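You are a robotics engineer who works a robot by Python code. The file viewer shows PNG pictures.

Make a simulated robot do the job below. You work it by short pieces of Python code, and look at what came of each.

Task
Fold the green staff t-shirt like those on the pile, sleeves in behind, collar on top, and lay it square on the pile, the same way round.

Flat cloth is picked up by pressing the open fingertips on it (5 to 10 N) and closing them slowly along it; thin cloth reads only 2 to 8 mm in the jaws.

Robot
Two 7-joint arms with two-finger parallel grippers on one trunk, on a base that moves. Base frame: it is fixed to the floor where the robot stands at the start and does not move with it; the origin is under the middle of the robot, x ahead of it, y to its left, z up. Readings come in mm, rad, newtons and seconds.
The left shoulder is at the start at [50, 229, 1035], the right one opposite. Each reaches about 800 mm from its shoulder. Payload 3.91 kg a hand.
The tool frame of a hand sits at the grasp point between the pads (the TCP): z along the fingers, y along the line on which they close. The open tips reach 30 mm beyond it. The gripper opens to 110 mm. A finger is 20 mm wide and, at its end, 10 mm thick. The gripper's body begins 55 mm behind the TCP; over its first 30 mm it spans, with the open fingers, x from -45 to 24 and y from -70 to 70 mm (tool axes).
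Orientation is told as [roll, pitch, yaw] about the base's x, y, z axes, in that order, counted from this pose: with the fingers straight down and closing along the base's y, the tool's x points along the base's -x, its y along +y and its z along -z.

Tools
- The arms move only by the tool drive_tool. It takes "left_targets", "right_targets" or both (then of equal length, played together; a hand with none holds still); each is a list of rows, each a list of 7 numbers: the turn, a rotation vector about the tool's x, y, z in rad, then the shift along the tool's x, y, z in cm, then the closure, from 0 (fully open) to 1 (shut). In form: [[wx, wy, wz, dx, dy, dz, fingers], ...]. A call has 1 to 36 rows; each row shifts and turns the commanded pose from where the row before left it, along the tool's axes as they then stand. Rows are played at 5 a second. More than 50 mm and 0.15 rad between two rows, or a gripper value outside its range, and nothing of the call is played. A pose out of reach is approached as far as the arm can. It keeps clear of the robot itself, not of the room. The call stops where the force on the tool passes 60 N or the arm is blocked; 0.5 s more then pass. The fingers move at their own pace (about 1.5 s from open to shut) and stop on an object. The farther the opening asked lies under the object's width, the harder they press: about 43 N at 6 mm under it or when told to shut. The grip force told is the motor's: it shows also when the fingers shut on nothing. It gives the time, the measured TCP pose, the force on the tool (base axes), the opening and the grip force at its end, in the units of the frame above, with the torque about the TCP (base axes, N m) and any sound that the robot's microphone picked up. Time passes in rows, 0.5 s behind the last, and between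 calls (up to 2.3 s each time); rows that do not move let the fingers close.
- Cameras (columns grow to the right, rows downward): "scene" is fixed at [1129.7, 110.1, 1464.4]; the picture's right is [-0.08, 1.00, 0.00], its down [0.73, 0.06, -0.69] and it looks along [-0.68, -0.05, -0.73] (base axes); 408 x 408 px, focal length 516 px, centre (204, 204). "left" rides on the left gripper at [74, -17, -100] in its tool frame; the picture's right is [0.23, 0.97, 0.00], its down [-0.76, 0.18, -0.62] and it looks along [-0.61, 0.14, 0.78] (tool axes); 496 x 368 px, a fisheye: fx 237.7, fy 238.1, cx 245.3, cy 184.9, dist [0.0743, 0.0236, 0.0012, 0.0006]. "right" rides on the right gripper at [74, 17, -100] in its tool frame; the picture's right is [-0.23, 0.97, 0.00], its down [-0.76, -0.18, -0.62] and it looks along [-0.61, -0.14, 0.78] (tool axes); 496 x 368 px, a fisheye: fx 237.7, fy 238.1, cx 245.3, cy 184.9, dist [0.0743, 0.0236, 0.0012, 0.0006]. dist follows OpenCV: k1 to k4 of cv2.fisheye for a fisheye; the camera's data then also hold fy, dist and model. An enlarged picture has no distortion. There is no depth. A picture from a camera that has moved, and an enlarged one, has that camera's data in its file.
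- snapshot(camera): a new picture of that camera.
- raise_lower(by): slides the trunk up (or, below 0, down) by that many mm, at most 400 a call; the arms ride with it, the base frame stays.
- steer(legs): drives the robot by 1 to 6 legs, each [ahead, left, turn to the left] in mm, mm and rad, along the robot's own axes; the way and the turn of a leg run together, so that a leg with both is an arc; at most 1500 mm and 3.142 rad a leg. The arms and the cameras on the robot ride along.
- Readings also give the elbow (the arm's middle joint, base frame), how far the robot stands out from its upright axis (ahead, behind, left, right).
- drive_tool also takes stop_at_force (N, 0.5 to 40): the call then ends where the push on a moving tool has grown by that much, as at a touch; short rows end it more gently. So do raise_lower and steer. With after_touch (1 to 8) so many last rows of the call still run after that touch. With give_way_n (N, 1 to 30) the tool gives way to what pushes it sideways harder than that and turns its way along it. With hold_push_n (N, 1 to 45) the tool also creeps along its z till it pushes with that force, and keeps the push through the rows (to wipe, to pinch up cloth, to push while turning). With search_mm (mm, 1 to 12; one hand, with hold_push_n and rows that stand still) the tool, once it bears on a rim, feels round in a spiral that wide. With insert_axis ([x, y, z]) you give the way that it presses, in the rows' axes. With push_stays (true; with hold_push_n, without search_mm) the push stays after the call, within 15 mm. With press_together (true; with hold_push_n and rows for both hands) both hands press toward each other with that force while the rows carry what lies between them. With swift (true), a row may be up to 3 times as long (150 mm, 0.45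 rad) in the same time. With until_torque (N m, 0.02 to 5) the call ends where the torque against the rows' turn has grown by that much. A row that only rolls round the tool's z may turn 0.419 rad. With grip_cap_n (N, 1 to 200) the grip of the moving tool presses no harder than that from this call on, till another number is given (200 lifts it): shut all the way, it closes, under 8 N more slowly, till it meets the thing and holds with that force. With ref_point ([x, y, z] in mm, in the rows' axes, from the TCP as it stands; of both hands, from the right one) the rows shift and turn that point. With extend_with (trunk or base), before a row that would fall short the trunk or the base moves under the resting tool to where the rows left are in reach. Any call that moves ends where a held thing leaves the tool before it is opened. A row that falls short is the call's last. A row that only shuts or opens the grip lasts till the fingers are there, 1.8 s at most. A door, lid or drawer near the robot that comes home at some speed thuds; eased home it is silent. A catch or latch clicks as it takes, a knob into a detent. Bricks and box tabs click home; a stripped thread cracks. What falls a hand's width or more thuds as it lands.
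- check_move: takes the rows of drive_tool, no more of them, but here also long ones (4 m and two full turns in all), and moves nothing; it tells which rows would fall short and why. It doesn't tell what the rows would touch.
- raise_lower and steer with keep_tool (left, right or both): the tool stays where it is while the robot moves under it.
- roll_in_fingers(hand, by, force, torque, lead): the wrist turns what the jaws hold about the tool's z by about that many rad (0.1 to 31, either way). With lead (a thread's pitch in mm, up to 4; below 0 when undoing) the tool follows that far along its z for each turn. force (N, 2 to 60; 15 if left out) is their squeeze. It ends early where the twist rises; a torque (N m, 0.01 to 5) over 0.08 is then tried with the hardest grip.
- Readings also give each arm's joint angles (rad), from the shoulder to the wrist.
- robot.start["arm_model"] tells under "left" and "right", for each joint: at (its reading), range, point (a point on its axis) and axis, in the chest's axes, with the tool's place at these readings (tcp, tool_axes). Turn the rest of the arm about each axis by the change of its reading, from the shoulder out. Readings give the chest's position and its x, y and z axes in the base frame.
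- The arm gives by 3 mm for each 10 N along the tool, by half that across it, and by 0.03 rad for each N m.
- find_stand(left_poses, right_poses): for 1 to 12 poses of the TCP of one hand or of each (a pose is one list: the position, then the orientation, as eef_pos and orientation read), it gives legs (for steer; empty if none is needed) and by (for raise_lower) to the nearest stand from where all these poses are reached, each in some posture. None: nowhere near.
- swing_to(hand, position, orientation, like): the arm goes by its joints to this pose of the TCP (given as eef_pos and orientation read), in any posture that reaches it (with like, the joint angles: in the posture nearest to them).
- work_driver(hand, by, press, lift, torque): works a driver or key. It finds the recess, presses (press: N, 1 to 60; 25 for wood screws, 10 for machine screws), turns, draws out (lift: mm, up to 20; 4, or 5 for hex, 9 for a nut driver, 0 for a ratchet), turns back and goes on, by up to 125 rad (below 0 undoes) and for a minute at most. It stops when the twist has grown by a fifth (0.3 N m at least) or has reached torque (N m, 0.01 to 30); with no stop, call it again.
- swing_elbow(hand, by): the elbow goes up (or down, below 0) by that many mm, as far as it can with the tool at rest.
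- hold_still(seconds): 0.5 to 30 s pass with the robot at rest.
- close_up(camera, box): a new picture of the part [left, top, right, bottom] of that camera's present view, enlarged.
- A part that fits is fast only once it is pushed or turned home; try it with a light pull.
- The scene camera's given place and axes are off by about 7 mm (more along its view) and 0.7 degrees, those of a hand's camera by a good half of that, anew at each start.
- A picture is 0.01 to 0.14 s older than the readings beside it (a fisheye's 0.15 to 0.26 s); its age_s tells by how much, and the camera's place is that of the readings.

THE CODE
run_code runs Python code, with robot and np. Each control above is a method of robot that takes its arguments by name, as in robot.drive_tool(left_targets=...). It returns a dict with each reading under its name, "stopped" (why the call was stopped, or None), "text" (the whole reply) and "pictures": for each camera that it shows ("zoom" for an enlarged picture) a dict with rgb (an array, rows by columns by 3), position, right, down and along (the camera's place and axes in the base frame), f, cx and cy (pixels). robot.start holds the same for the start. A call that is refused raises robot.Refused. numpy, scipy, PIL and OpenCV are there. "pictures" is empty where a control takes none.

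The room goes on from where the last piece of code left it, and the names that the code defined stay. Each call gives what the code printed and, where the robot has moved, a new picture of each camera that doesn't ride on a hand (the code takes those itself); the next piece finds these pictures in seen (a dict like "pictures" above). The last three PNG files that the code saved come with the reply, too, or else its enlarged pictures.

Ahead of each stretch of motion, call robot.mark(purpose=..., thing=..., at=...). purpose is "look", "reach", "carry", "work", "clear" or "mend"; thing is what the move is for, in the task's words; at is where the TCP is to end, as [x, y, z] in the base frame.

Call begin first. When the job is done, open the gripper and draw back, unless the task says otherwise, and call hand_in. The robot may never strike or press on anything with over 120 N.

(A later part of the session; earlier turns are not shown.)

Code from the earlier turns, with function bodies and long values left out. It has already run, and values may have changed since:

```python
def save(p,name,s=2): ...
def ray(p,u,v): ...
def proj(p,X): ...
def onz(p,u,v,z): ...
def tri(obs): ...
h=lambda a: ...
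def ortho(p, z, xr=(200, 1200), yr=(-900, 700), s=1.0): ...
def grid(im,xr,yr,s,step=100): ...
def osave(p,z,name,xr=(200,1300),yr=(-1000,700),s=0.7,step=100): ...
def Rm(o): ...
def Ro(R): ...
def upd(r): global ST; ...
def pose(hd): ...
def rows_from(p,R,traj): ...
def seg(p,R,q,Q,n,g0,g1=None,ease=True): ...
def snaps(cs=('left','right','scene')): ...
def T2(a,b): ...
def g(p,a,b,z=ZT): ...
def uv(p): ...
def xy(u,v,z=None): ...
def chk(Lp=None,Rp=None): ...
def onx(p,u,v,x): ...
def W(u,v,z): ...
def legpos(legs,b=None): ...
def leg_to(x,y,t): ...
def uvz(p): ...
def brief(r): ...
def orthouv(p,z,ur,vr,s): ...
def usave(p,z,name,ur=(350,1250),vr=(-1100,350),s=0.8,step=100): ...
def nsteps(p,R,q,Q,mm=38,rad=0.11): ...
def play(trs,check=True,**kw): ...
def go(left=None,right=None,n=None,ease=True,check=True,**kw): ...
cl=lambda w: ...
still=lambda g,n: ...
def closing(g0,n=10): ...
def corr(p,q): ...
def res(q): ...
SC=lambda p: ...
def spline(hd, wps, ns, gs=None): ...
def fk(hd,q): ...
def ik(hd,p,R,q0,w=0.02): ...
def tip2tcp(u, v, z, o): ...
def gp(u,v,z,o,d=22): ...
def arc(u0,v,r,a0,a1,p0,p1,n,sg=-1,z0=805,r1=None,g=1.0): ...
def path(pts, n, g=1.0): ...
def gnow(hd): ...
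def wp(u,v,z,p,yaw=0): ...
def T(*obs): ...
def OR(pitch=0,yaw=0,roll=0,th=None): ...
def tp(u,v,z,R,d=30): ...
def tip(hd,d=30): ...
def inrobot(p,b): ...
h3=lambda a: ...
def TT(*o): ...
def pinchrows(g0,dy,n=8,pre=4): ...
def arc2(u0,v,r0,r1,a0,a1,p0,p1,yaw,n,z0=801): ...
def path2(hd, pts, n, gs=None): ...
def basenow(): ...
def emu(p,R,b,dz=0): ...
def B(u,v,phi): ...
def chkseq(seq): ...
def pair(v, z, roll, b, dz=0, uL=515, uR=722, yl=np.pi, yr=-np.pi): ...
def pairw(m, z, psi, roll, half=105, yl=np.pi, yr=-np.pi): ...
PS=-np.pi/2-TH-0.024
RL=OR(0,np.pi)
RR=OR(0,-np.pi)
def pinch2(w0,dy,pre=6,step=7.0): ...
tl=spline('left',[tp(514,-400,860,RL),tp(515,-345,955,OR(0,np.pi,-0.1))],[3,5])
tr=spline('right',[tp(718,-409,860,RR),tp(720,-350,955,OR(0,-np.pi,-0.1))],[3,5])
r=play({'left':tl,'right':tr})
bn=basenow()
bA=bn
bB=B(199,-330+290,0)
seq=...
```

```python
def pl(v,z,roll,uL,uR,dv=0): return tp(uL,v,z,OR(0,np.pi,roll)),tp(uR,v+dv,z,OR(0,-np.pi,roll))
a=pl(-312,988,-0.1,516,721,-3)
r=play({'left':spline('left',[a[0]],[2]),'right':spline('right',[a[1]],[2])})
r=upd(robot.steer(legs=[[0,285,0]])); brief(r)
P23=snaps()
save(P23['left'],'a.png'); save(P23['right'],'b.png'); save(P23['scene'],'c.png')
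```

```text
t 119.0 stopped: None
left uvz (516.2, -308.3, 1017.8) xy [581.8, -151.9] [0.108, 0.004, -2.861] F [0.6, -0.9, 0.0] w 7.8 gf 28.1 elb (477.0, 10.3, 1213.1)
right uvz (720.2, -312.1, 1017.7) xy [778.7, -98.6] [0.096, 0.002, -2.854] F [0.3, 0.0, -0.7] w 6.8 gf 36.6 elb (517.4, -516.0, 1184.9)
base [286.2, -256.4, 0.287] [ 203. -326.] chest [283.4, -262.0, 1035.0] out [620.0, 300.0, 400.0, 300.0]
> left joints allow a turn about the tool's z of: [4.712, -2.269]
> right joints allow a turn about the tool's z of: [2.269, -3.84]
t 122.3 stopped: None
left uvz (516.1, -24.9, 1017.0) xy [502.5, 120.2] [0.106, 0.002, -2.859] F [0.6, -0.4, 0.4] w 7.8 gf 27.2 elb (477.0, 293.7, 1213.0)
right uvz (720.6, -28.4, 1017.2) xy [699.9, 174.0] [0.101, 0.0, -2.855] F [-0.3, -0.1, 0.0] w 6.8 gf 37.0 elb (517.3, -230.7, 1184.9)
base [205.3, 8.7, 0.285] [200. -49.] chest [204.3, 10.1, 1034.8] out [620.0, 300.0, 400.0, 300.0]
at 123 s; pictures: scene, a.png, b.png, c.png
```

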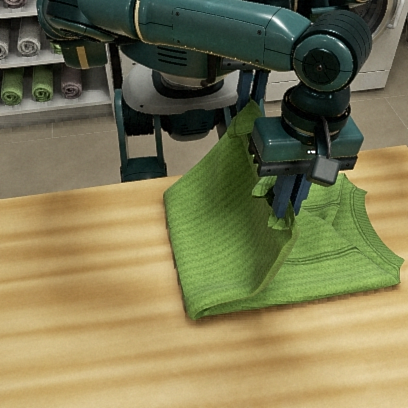

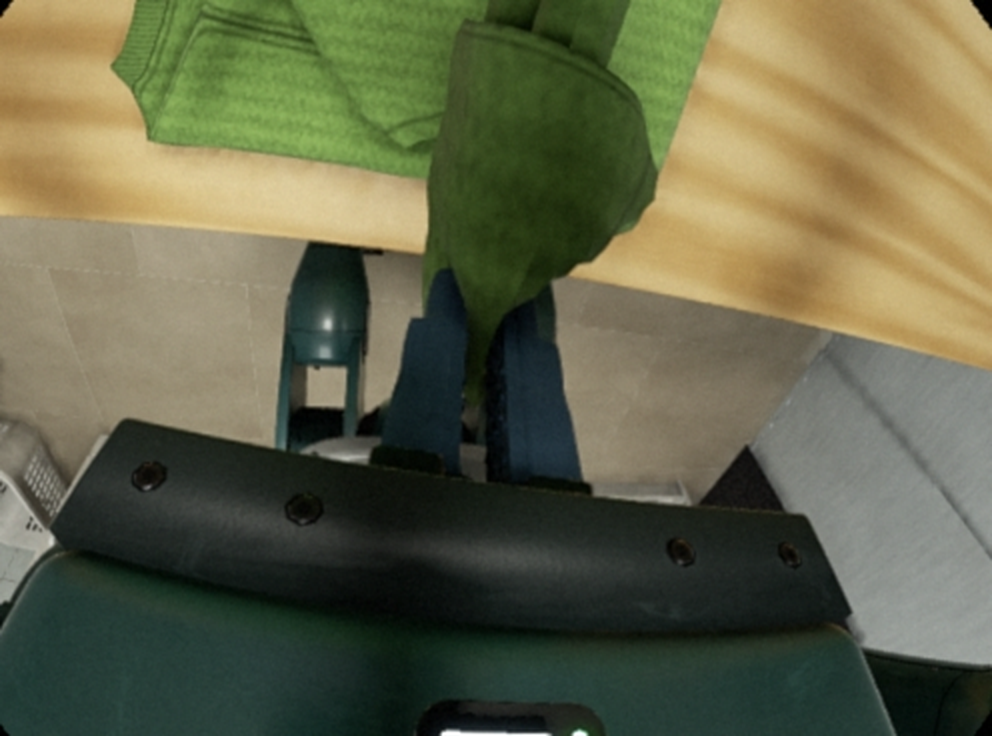

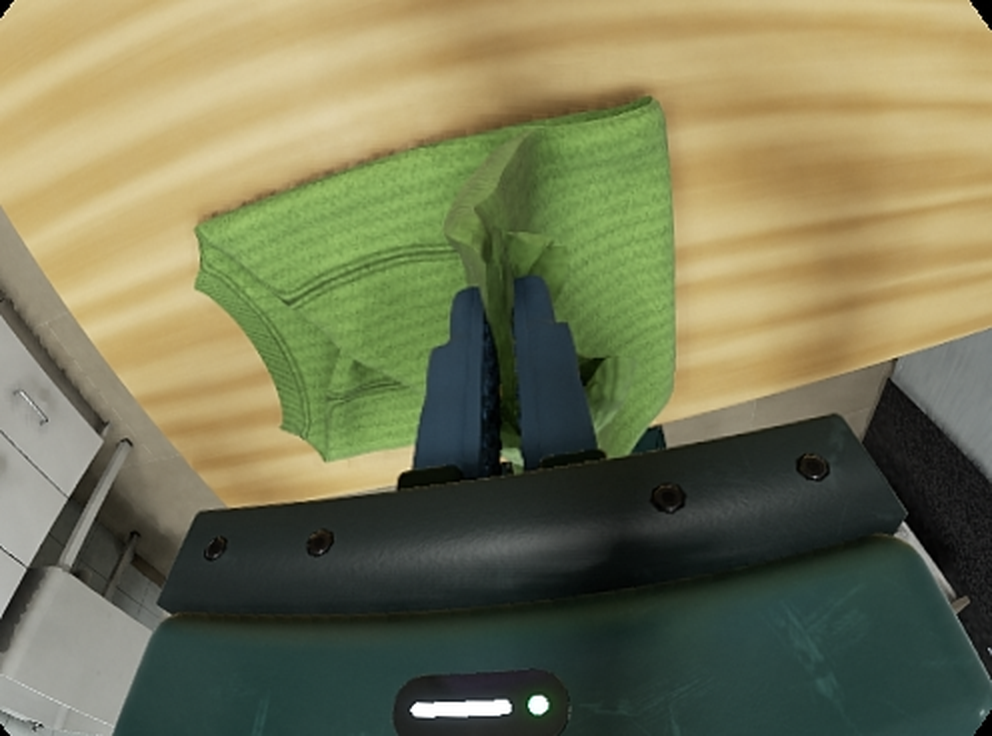

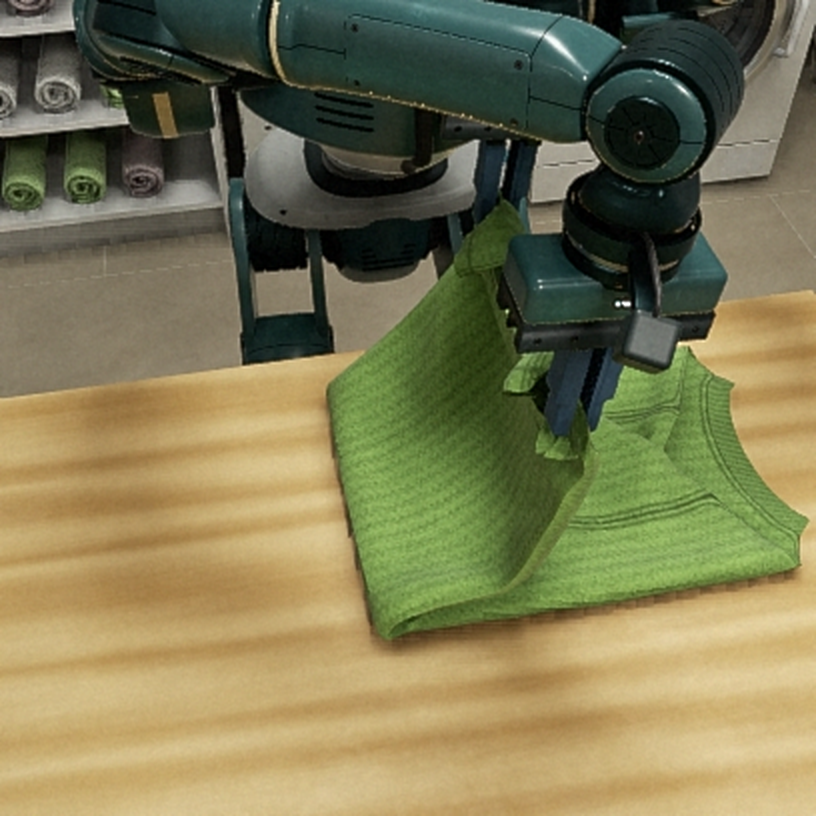

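```python
usave(SC(P23['scene']),810,'a.png',ur=(420,820),vr=(-300,230),s=2,step=50)
usave(P23['right'],810,'b.png',ur=(420,820),vr=(-300,230),s=2,step=50)
```

```text
at 123 s; pictures: a.png, b.png
```

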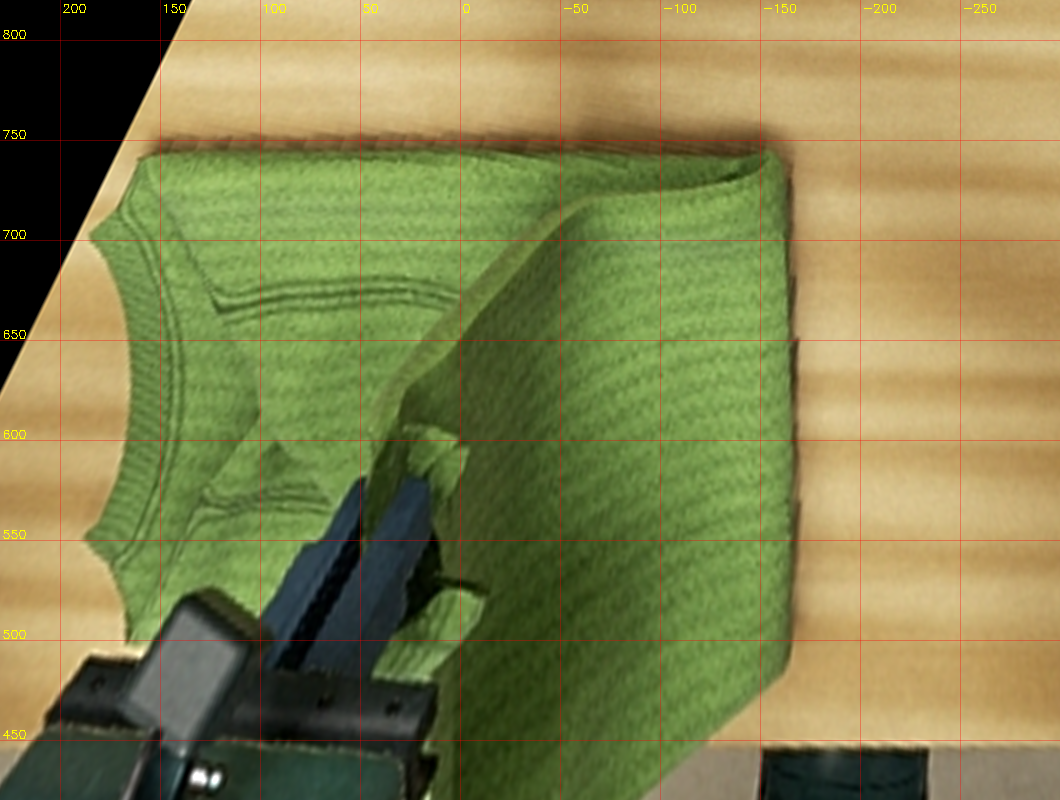

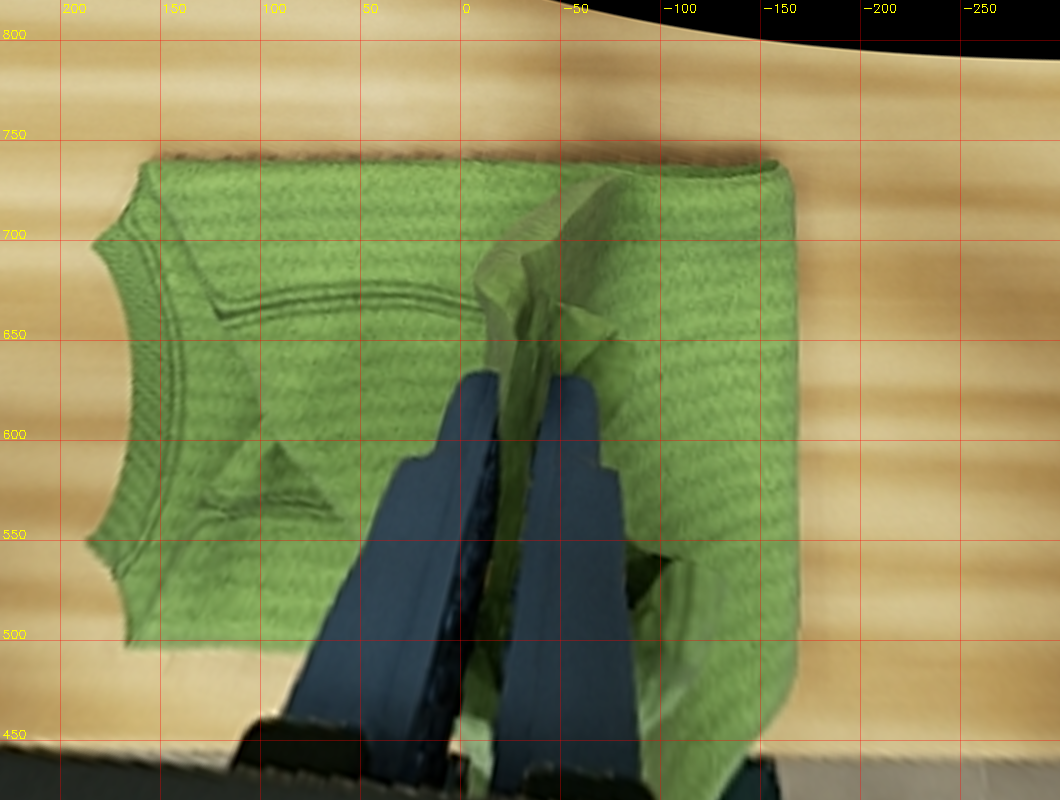

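```python
w=[pl(22,925,-0.2,516,721,-3),pl(52,865,-0.25,516,721,-4),pl(62,830,-0.25,516,721,-6)]
r=play({'left':spline('left',[x[0] for x in w],[4,3,3]),'right':spline('right',[x[1] for x in w],[4,3,3])})
if r:
  P24=snaps()
  save(P24['left'],'a.png'); save(P24['right'],'b.png'); save(robot.close_up(camera='scene',box=[150,120,408,378])['pictures']['zoom'],'c.png')
```

```text
CHECK: right hand would fall short: row 7, 9 (row 7: joint 2 at its end (1 is at the shoulder); short by 18.0 mm and 0.017 rad; no clear posture reaches the last pose from here; it does with the base 100.0 mm ahead and 0.0 to the left; it does with the tool turned by [0.227, -0.122, 0.052] rad about the base axes; with extend_with the robot looks for a place from which the rows are in reach)
at 123 s; pictures: scene
```

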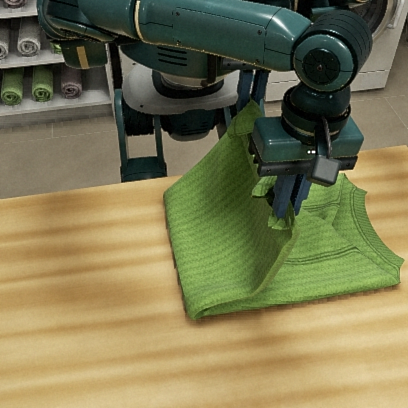

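```python
w=[pl(22,925,-0.1,516,721,-3),pl(52,865,-0.08,516,721,-4),pl(62,830,-0.05,516,721,-6)]
r=play({'left':spline('left',[x[0] for x in w],[4,3,3]),'right':spline('right',[x[1] for x in w],[4,3,3])})
if r:
  P24=snaps()
  save(P24['left'],'a.png'); save(P24['right'],'b.png'); save(robot.close_up(camera='scene',box=[150,120,408,378])['pictures']['zoom'],'c.png')
```

```text
t 125.1 stopped: None
left uvz (516.1, 63.5, 860.1) xy [477.8, 205.1] [0.049, 0.003, -2.855] F [0.2, -0.5, 1.8] w 7.8 gf 27.7 elb (482.3, 358.4, 1139.1)
right uvz (720.4, 57.2, 860.0) xy [675.8, 256.1] [0.056, 0.005, -2.861] F [-0.1, -0.1, 0.4] w 6.8 gf 37.1 elb (532.7, -163.0, 1092.8)
base [205.2, 8.9, 0.285] [200. -49.] chest [204.1, 10.1, 1034.7] out [620.0, 300.0, 470.0, 300.0]
> left joints allow a turn about the tool's z of: [4.538, -1.745]
> right joints allow a turn about the tool's z of: [2.094, -4.014]
at 125 s; pictures: scene, a.png, b.png, c.png
```

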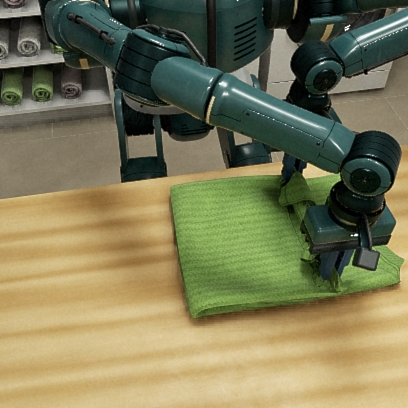

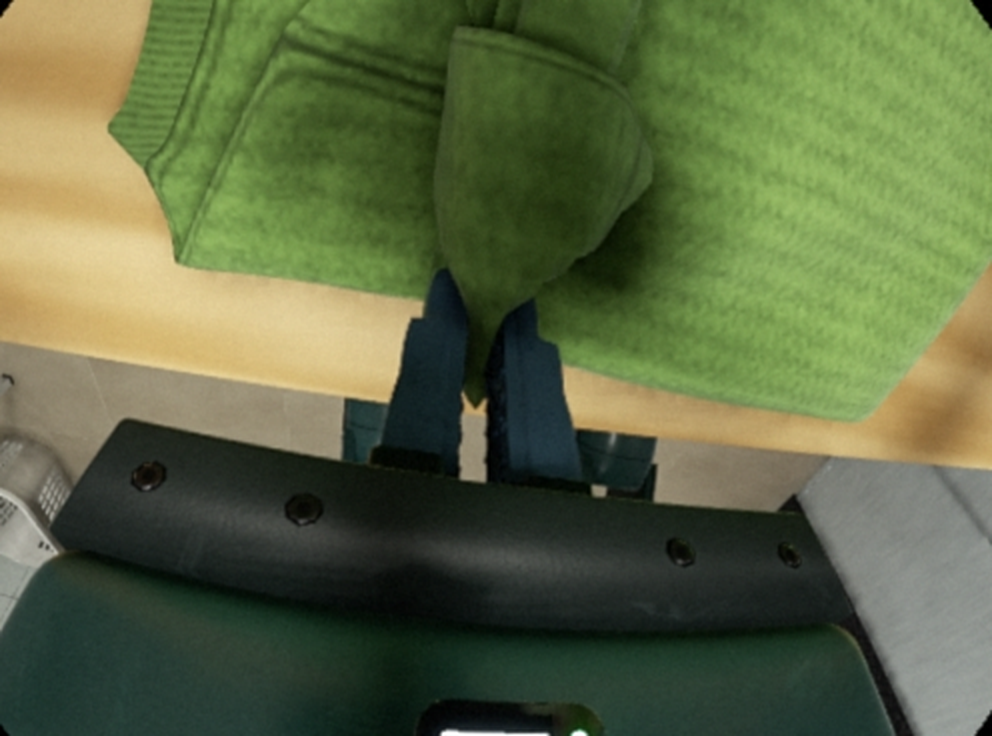

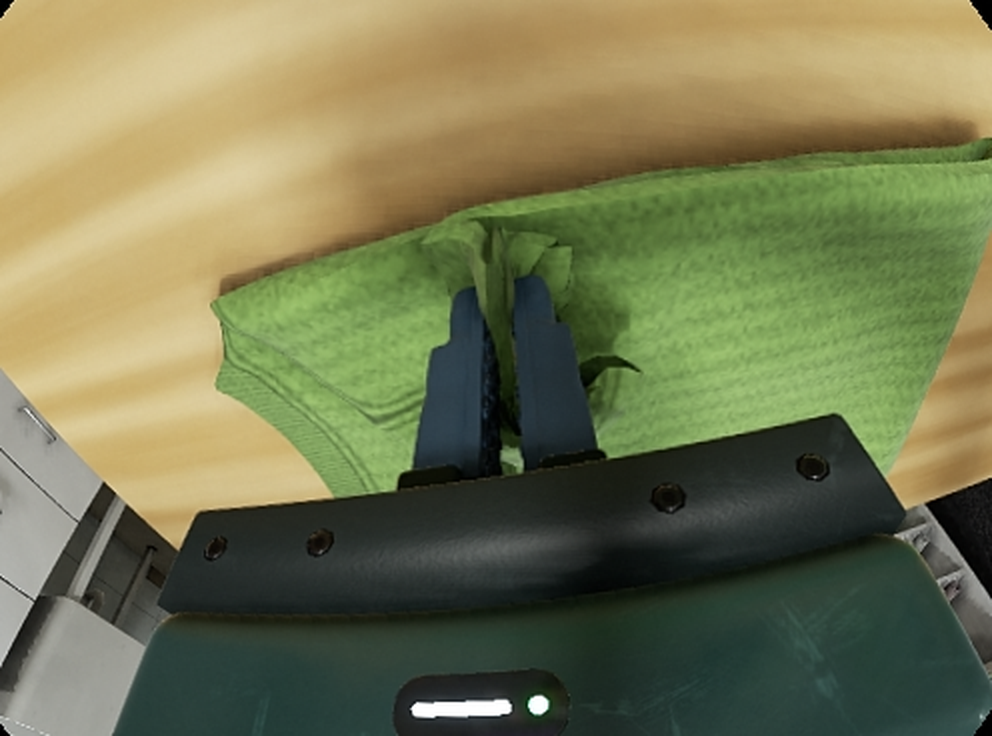

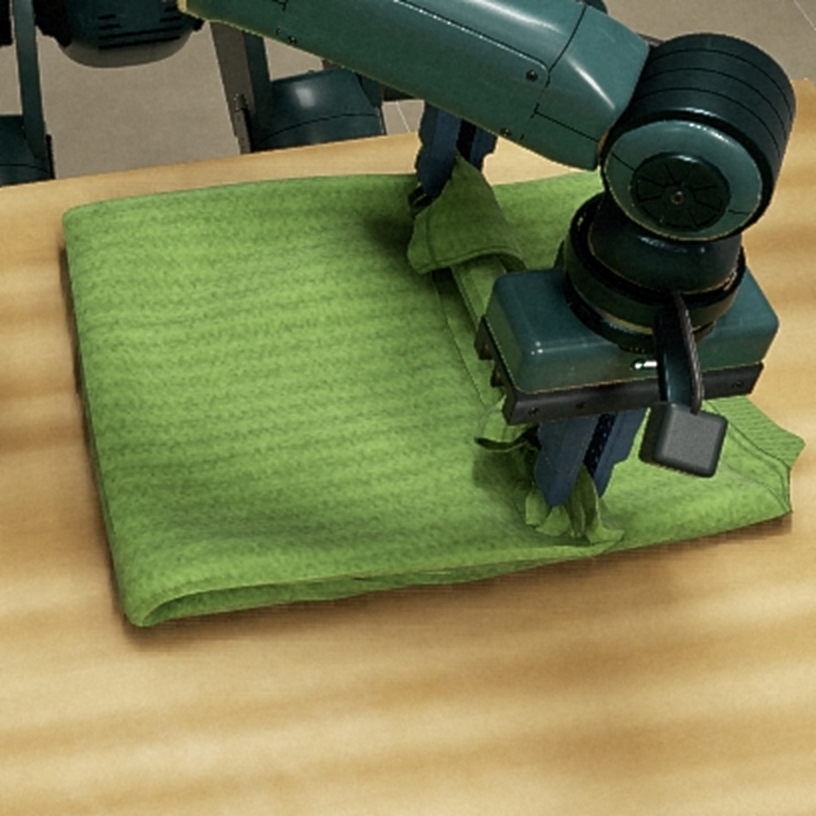

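```python
def plB(vB,zB,roll,w,uL,uR,dv=0):
    # pose from the place of the trailing (-v) finger's inner tip edge
    return pl(vB+w/2*np.cos(roll),zB+w/2*np.sin(roll),roll,uL,uR,dv)
w=[plB(58,832,0.0,36,516,721,-6),plB(85,833,0.15,36,516,721,-5),plB(118,832,0.3,30,516,721,-3)]
gs=[cl(36),cl(36),cl(30)]
r=play({'left':spline('left',[x[0] for x in w],[4,4,4],gs),'right':spline('right',[x[1] for x in w],[4,4,4],gs)})
if r:
  P25=snaps()
  save(P25['left'],'a.png'); save(P25['right'],'b.png'); save(robot.close_up(camera='scene',box=[150,120,408,378])['pictures']['zoom'],'c.png')
```

```text
t 128.3 stopped: None
left uvz (516.6, 123.4, 865.6) xy [461.6, 262.7] [-0.302, -0.004, -2.864] F [0.1, -0.6, 0.7] w 30.4 gf 0.0 elb (481.6, 342.1, 1162.8)
right uvz (721.2, 120.5, 865.9) xy [658.9, 317.1] [-0.305, -0.002, -2.856] F [-0.2, -0.2, -0.4] w 30.6 gf 0.2 elb (539.1, -173.2, 1077.9)
base [205.2, 8.9, 0.285] [200. -49.] chest [204.2, 10.3, 1035.2] out [620.0, 300.0, 460.0, 300.0]
> left joints allow a turn about the tool's z of: [4.538, -1.745]
> right joints allow a turn about the tool's z of: [2.269, -3.84]
at 130 s; pictures: scene, a.png, b.png, c.png
```

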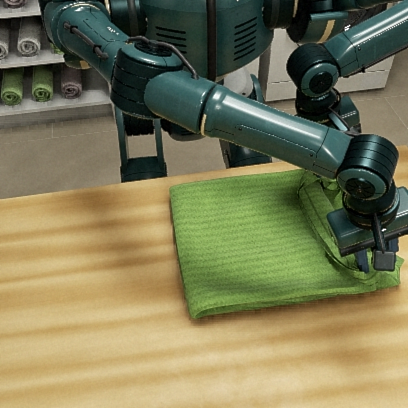

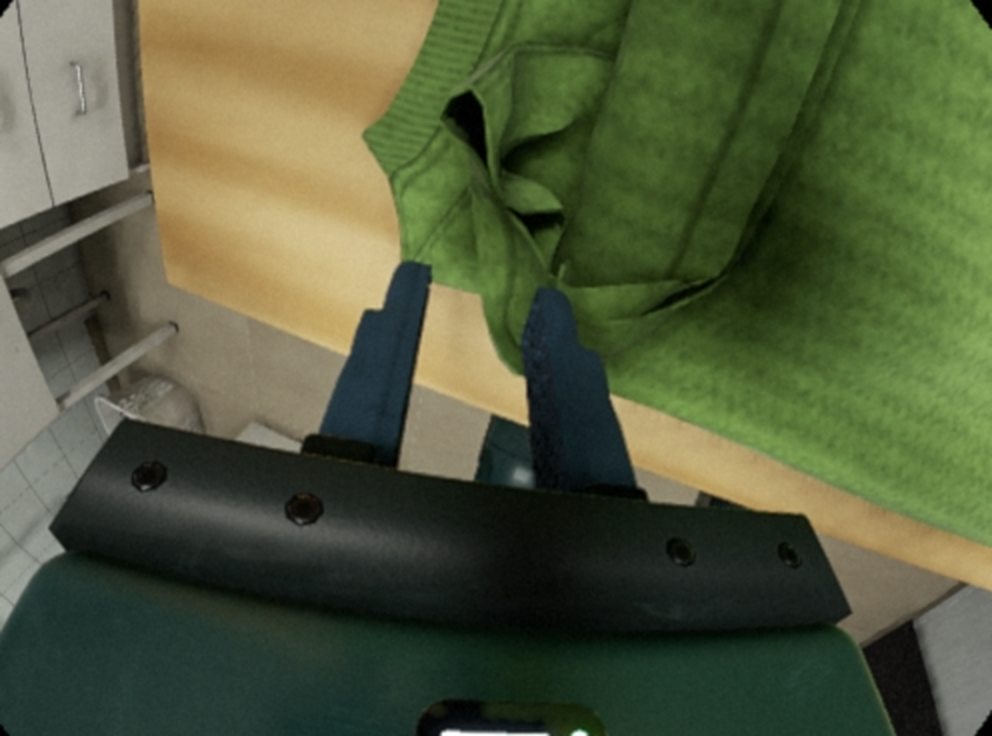

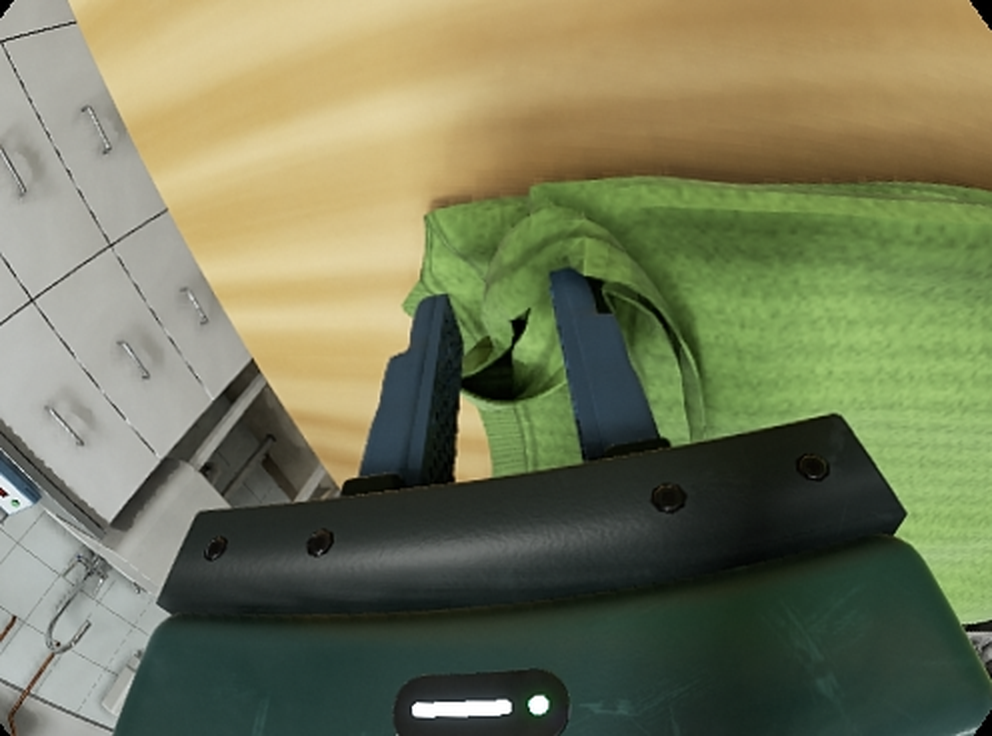

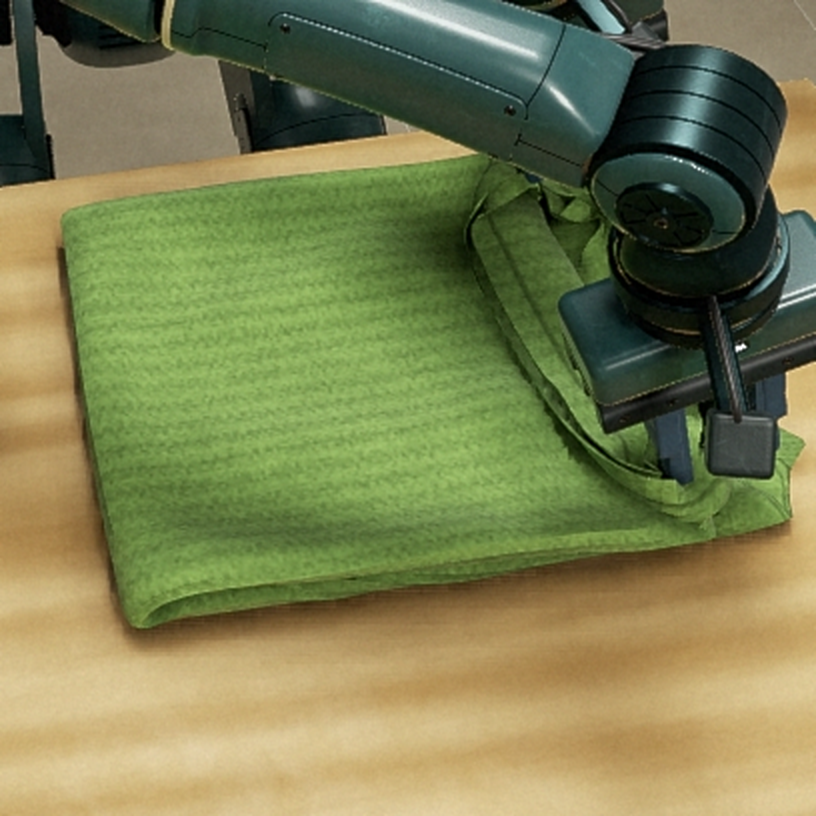

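```python
w=[plB(162,829,0.42,26,514,723,0),plB(172,870,0.42,26,514,723,0)]
gs=[cl(26),cl(26)]
r=play({'left':spline('left',[x[0] for x in w],[5,3],gs),'right':spline('right',[x[1] for x in w],[5,3],gs)})
if r:
  P26=snaps()
  save(P26['left'],'a.png'); save(P26['right'],'b.png'); save(robot.close_up(camera='scene',box=[150,120,408,378])['pictures']['zoom'],'c.png')
```

```text
CHECK: right hand would fall short: row 8 (row 8: joint 2 at its end (1 is at the shoulder); short by 6.0 mm and 0.0 rad; the last pose is in reach with the trunk moved by 50.0 mm; with extend_with the robot looks for a place from which the rows are in reach)
at 130 s; pictures: scene
```

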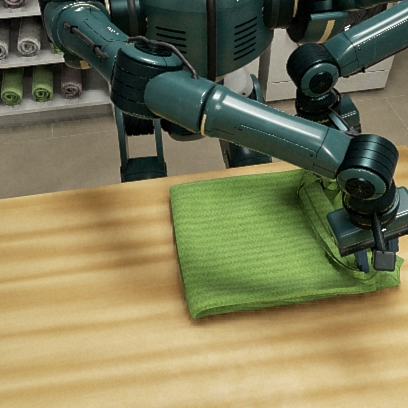

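```python
w=[plB(162,829,0.45,26,514,722,0),plB(170,875,0.55,26,514,718,0)]
r=play({'left':spline('left',[x[0] for x in w],[5,3],gs),'right':spline('right',[x[1] for x in w],[5,3],gs)})
if r:
  P26=snaps()
  save(P26['left'],'a.png'); save(P26['right'],'b.png'); save(robot.close_up(camera='scene',box=[150,120,408,378])['pictures']['zoom'],'c.png')
```

```text
t 132.0 stopped: None
left uvz (513.5, 165.2, 907.6) xy [447.0, 302.0] [-0.545, 0.0, -2.857] F [0.1, -0.4, 0.3] w 27.4 gf 0.0 elb (467.0, 338.1, 1192.2)
right uvz (718.1, 165.8, 907.2) xy [643.2, 359.7] [-0.55, -0.005, -2.857] F [-0.4, -0.2, -0.4] w 27.6 gf 0.1 elb (539.7, -174.7, 1079.1)
base [205.2, 8.9, 0.285] [200. -49.] chest [204.3, 10.3, 1035.2] out [620.0, 300.0, 460.0, 300.0]
> left joints allow a turn about the tool's z of: [4.538, -1.745]
> right joints allow a turn about the tool's z of: [2.269, -3.84]
at 132 s; pictures: scene, a.png, b.png, c.png
```

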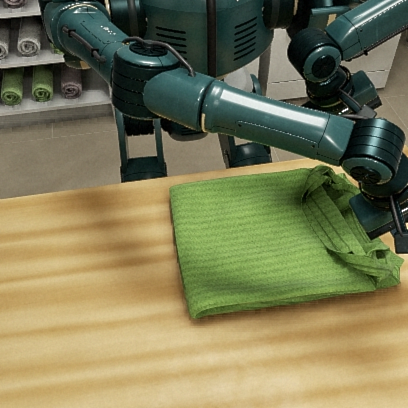

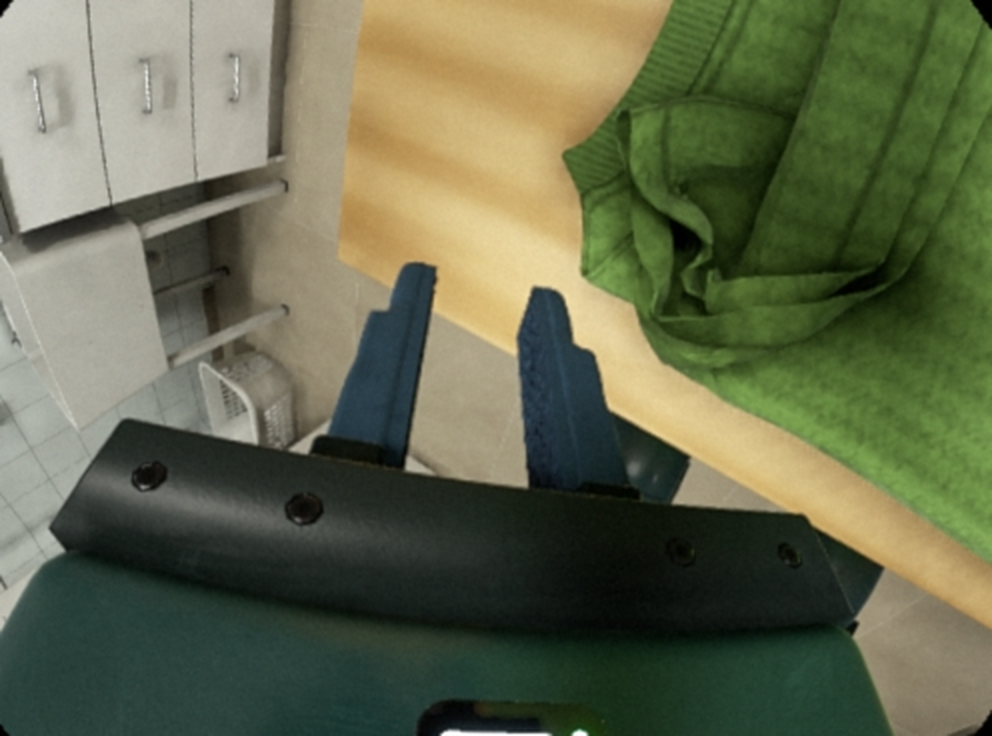

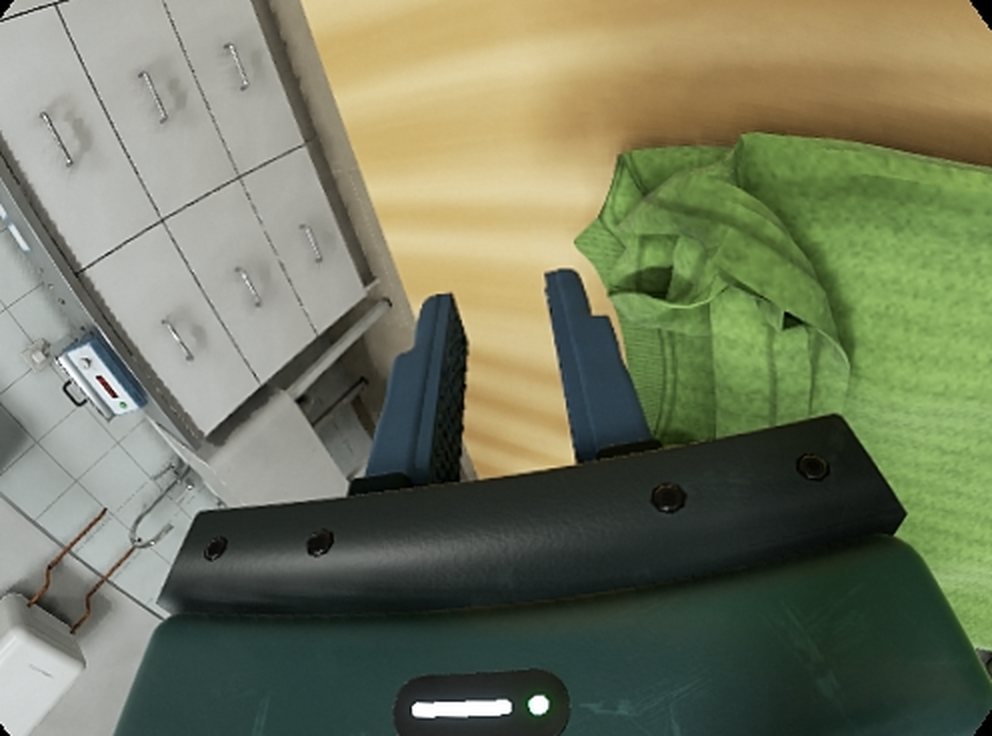

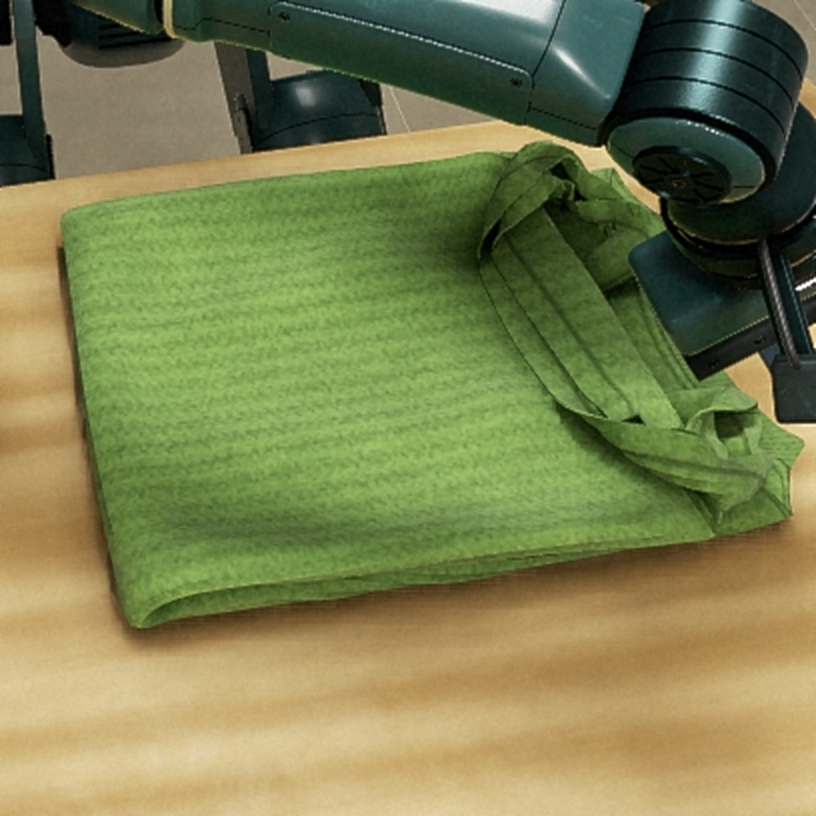

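```python
Zs1=SC(robot.close_up(camera='scene',box=[285,155,405,295])['pictures']['zoom']); save(Zs1,'a.png')
Zl1=robot.close_up(camera='left',box=[290,0,496,206])['pictures']['zoom']; save(Zl1,'b.png')
Zr1=robot.close_up(camera='right',box=[280,50,450,220])['pictures']['zoom']; save(Zr1,'c.png')
```

```text
at 132 s; pictures: a.png, b.png, c.png
```

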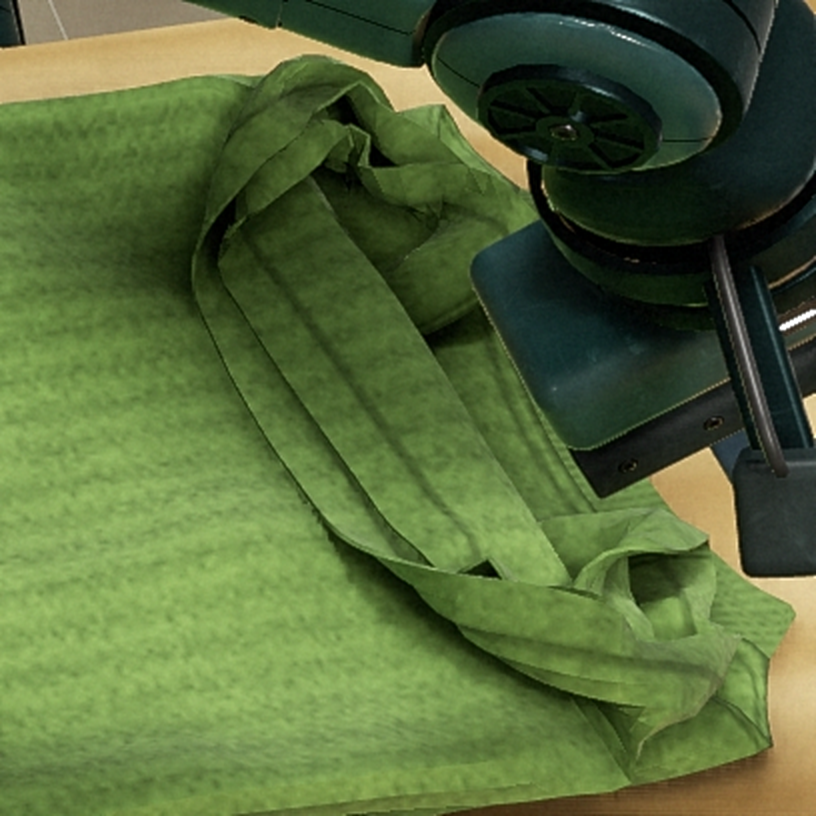

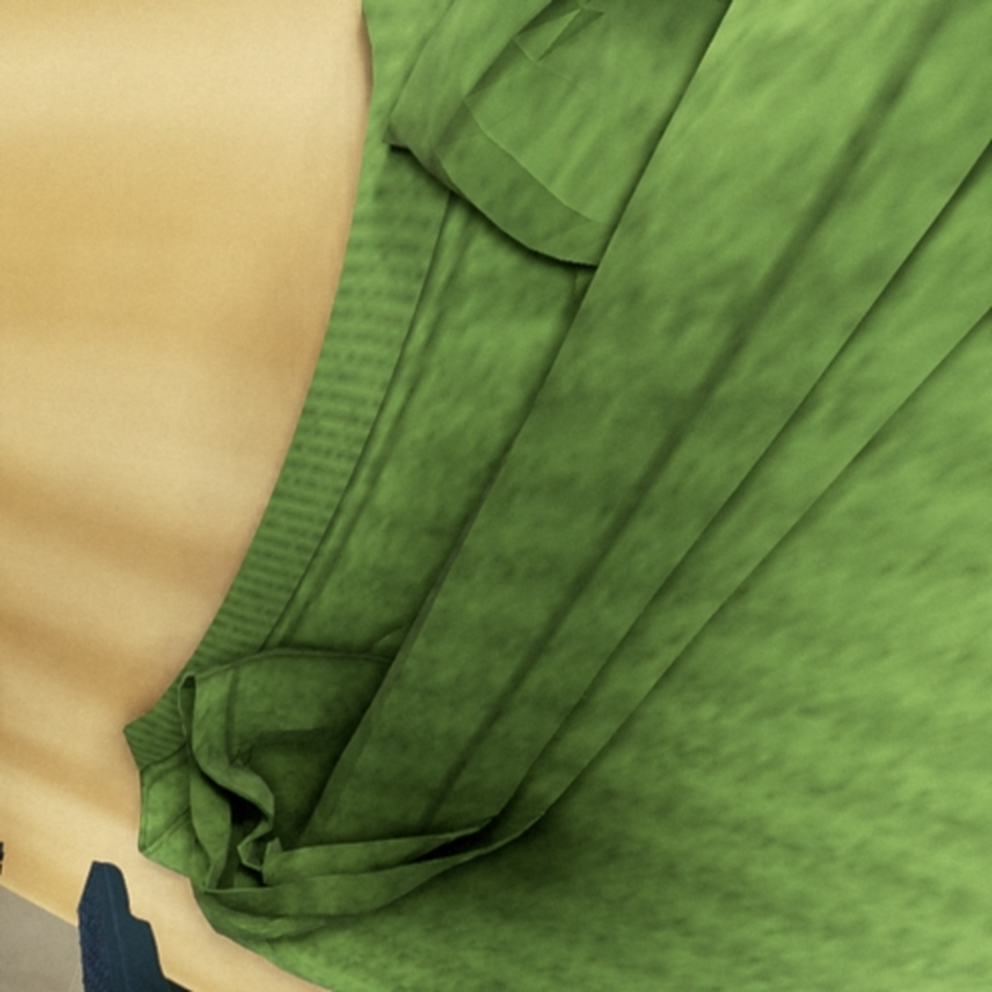

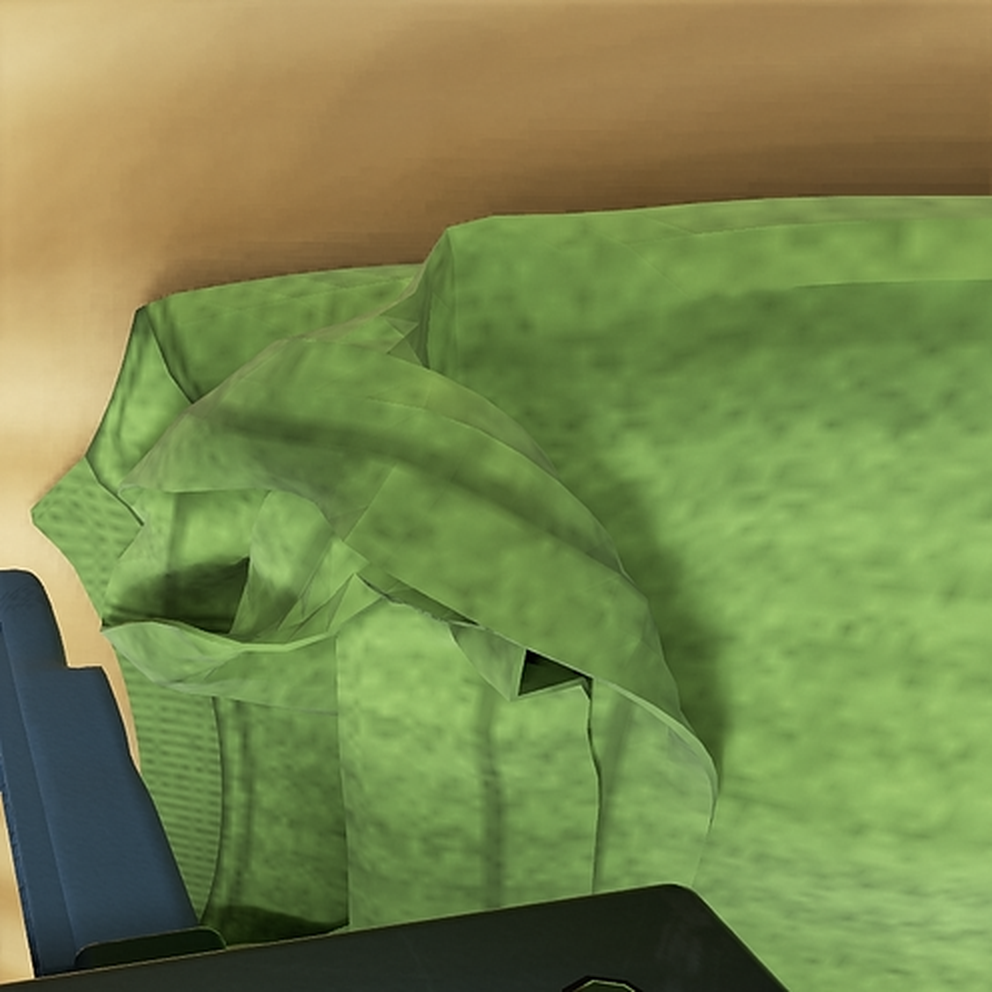

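```python
print('edge far',T((Zs1,335,532),(Zr1,717,780)))
print('edge near',T((Zs1,195,265),(Zl1,543,815)))
print('inner near',T((Zs1,220,262),(Zl1,495,820)))
print('foldline far',T((Zs1,540,520),(Zr1,338,710)))
print('foldline near',T((Zs1,425,335),(Zl1,390,658)))
print('far corner',T((Zs1,708,542),(Zr1,103,628)), T((Zs1,632,783),(Zr1,450,228)))
print('near top',T((Zs1,345,125),(Zl1,265,842)))
for z in (820,825,830,835):
    print(z,uvz(onz(Zs1,h(255),h(425),z)),uvz(onz(Zl1,h(720),h(600),z)),uvz(onz(Zl1,h(900),h(402),z)),uvz(onz(Zr1,h(697),h(880),z)))
```

```text
edge far ((665.3, 68.3, 824.0), [0.7, 0.7])
edge near ((568.1, 63.6, 826.4), [3.2, 3.2])
inner near ((563.6, 71.9, 822.8), [1.6, 1.6])
foldline far ((672.5, 122.8, 826.3), [0.1, 0.1])
foldline near ((594.4, 122.4, 815.7), [0.4, 0.4])
far corner ((678.8, 170.8, 814.8), [1.2, 1.2]) ((749.3, 116.6, 816.9), [1.2, 1.2])
near top ((533.4, 122.3, 837.9), [5.7, 5.7])
820 (621.3, 61.6, 820.0) (619.2, 68.6, 820.0) (648.6, 69.3, 820.0) (640.9, 64.9, 820.0)
825 (625.2, 59.5, 825.0) (618.4, 70.2, 825.0) (646.9, 71.0, 825.0) (645.5, 65.9, 825.0)
830 (629.2, 57.3, 830.0) (617.5, 71.9, 830.0) (645.2, 72.6, 830.0) (650.1, 67.0, 830.0)
835 (633.1, 55.2, 835.0) (616.6, 73.5, 835.0) (643.5, 74.2, 835.0) (654.7, 68.1, 835.0)
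at 132 s; pictures: none, as the robot has not moved
```

```python
bn=basenow()
def LB(u,vB,zB,roll,w): return tp(u,vB+w/2*np.cos(roll),zB+w/2*np.sin(roll),OR(0,np.pi,roll))
Rh=tp(718,-146,850,OR(0,-np.pi,0.15)); Rp=tp(718,-146,808,OR(0,-np.pi,0.15))
seq=[(bn,0,tp(540,110,885,OR(0,np.pi,0.4)),tp(720,-40,880,OR(0,-np.pi,0.3))),(bn,0,LB(618,45,850,0.25,30),Rh),(bn,0,LB(618,45,813,0.25,30),Rp),(bn,0,LB(618,185,822,0.25,30),Rp),(bn,0,LB(600,150,880,0.25,30),Rp),(bn,0,tp(520,0,880,OR(0,np.pi,0.15)),Rp),(bn,0,tp(512,-146,850,OR(0,np.pi,0.15)),Rp),(bn,0,tp(512,-146,808,OR(0,np.pi,0.15)),Rp)]
print(chkseq(seq))
for xb,dz,tt in ((500,0,0.6),(520,0,0.5),(530,0,0.4),(520,80,0.5)):
    b3=(xb,-508,-0.024)
    s2=seq+[(bn,0,*pairw(xy(615,-100),900,0,0.1)),(bn,0,*pairw(xy(625,-20),1030,0,0.15)),(bn,0,*pairw(xy(640,40),1130,-0.3,0.3)),(bn,0,*pairw(xy(640,20),1205,-0.8,0.5)),(bn,0,*pairw(xy(600,-45),1240,-np.pi/2,0.6)),
     (b3,dz,*pairw((880,-508),1240,PS,0.6)),(b3,dz,*pairw((950,-510),1180,PS,0.5)),(b3,dz,*pairw((1100,-515),1030,PS,0.4)),(b3,dz,*pairw((1262,-520),878,PS,tt)),(b3,dz,*pairw((1300,-520),878,PS,0.8))]
    print(xb,dz,tt,chkseq(s2),'\n')
```

```text
every row is in reach
500 0 0.6 every row is in reach 

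520 0 0.5 every row is in reach 

530 0 0.4 every row is in reach 

520 80 0.5 every row is in reach
at 132 s; pictures: scene
```

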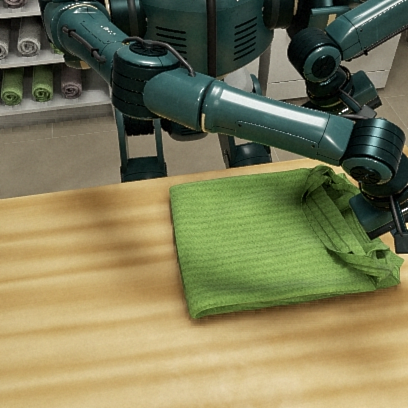

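```python
robot.mark(purpose='mend',thing='folded-back hem of the green staff t-shirt',at=list(LB(618,180,822,0.25,30)[0]))
RRp=OR(0,-np.pi,0.15)
tl=spline('left',[tp(530,120,885,OR(0,np.pi,0.42)),LB(612,46,858,0.25,30),LB(618,42,835,0.25,30)],[5,5,2],[cl(27),cl(31),cl(31)])
tr=spline('right',[tp(720,-20,880,OR(0,-np.pi,0.33)),tp(718,-144,850,RRp),tp(718,-145,822,RRp)],[5,5,2],[cl(38),cl(50),cl(50)])
r=play({'left':tl,'right':tr})
if r:
  r=upd(robot.drive_tool(right_targets=still(cl(50),7),hold_push_n=5,push_stays=True)); brief(r)
  P27=snaps()
  save(P27['left'],'a.png'); save(P27['right'],'b.png'); save(robot.close_up(camera='scene',box=[150,120,408,378])['pictures']['zoom'],'c.png')
```

```text
t 135.2 stopped: None
left uvz (619.0, 48.9, 866.4) xy [580.7, 219.8] [-0.253, 0.0, -2.859] F [0.3, -0.5, 1.0] w 30.4 gf 0.1 elb (524.4, 270.3, 1146.1)
right uvz (718.0, -149.8, 851.3) xy [731.3, 56.7] [-0.148, 0.002, -2.861] F [-0.1, -0.3, -0.3] w 50.4 gf 0.0 elb (524.1, -393.1, 1119.9)
base [205.3, 8.9, 0.285] [200. -49.] chest [204.3, 10.2, 1034.7] out [620.0, 300.0, 380.0, 420.0]
> left joints allow a turn about the tool's z of: [4.363, -1.92]
> right joints allow a turn about the tool's z of: [2.269, -3.84]
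t 137.0 stopped: None
left uvz (618.6, 49.0, 866.8) xy [580.3, 219.8] [-0.253, 0.0, -2.859] F [0.3, -0.5, 1.0] w 30.4 gf 0.0 elb (524.2, 270.4, 1147.1)
right uvz (717.9, -147.7, 837.0) xy [730.6, 58.6] [-0.148, 0.002, -2.861] F [0.1, -0.1, 0.1] w 50.4 gf 0.1 elb (526.9, -390.6, 1113.2)
base [205.2, 8.9, 0.285] [200. -49.] chest [204.2, 10.2, 1034.6] out [620.0, 300.0, 380.0, 420.0]
> right joints allow a turn about the tool's z of: [2.269, -3.84]
at 138 s; pictures: scene, a.png, b.png, c.png
```

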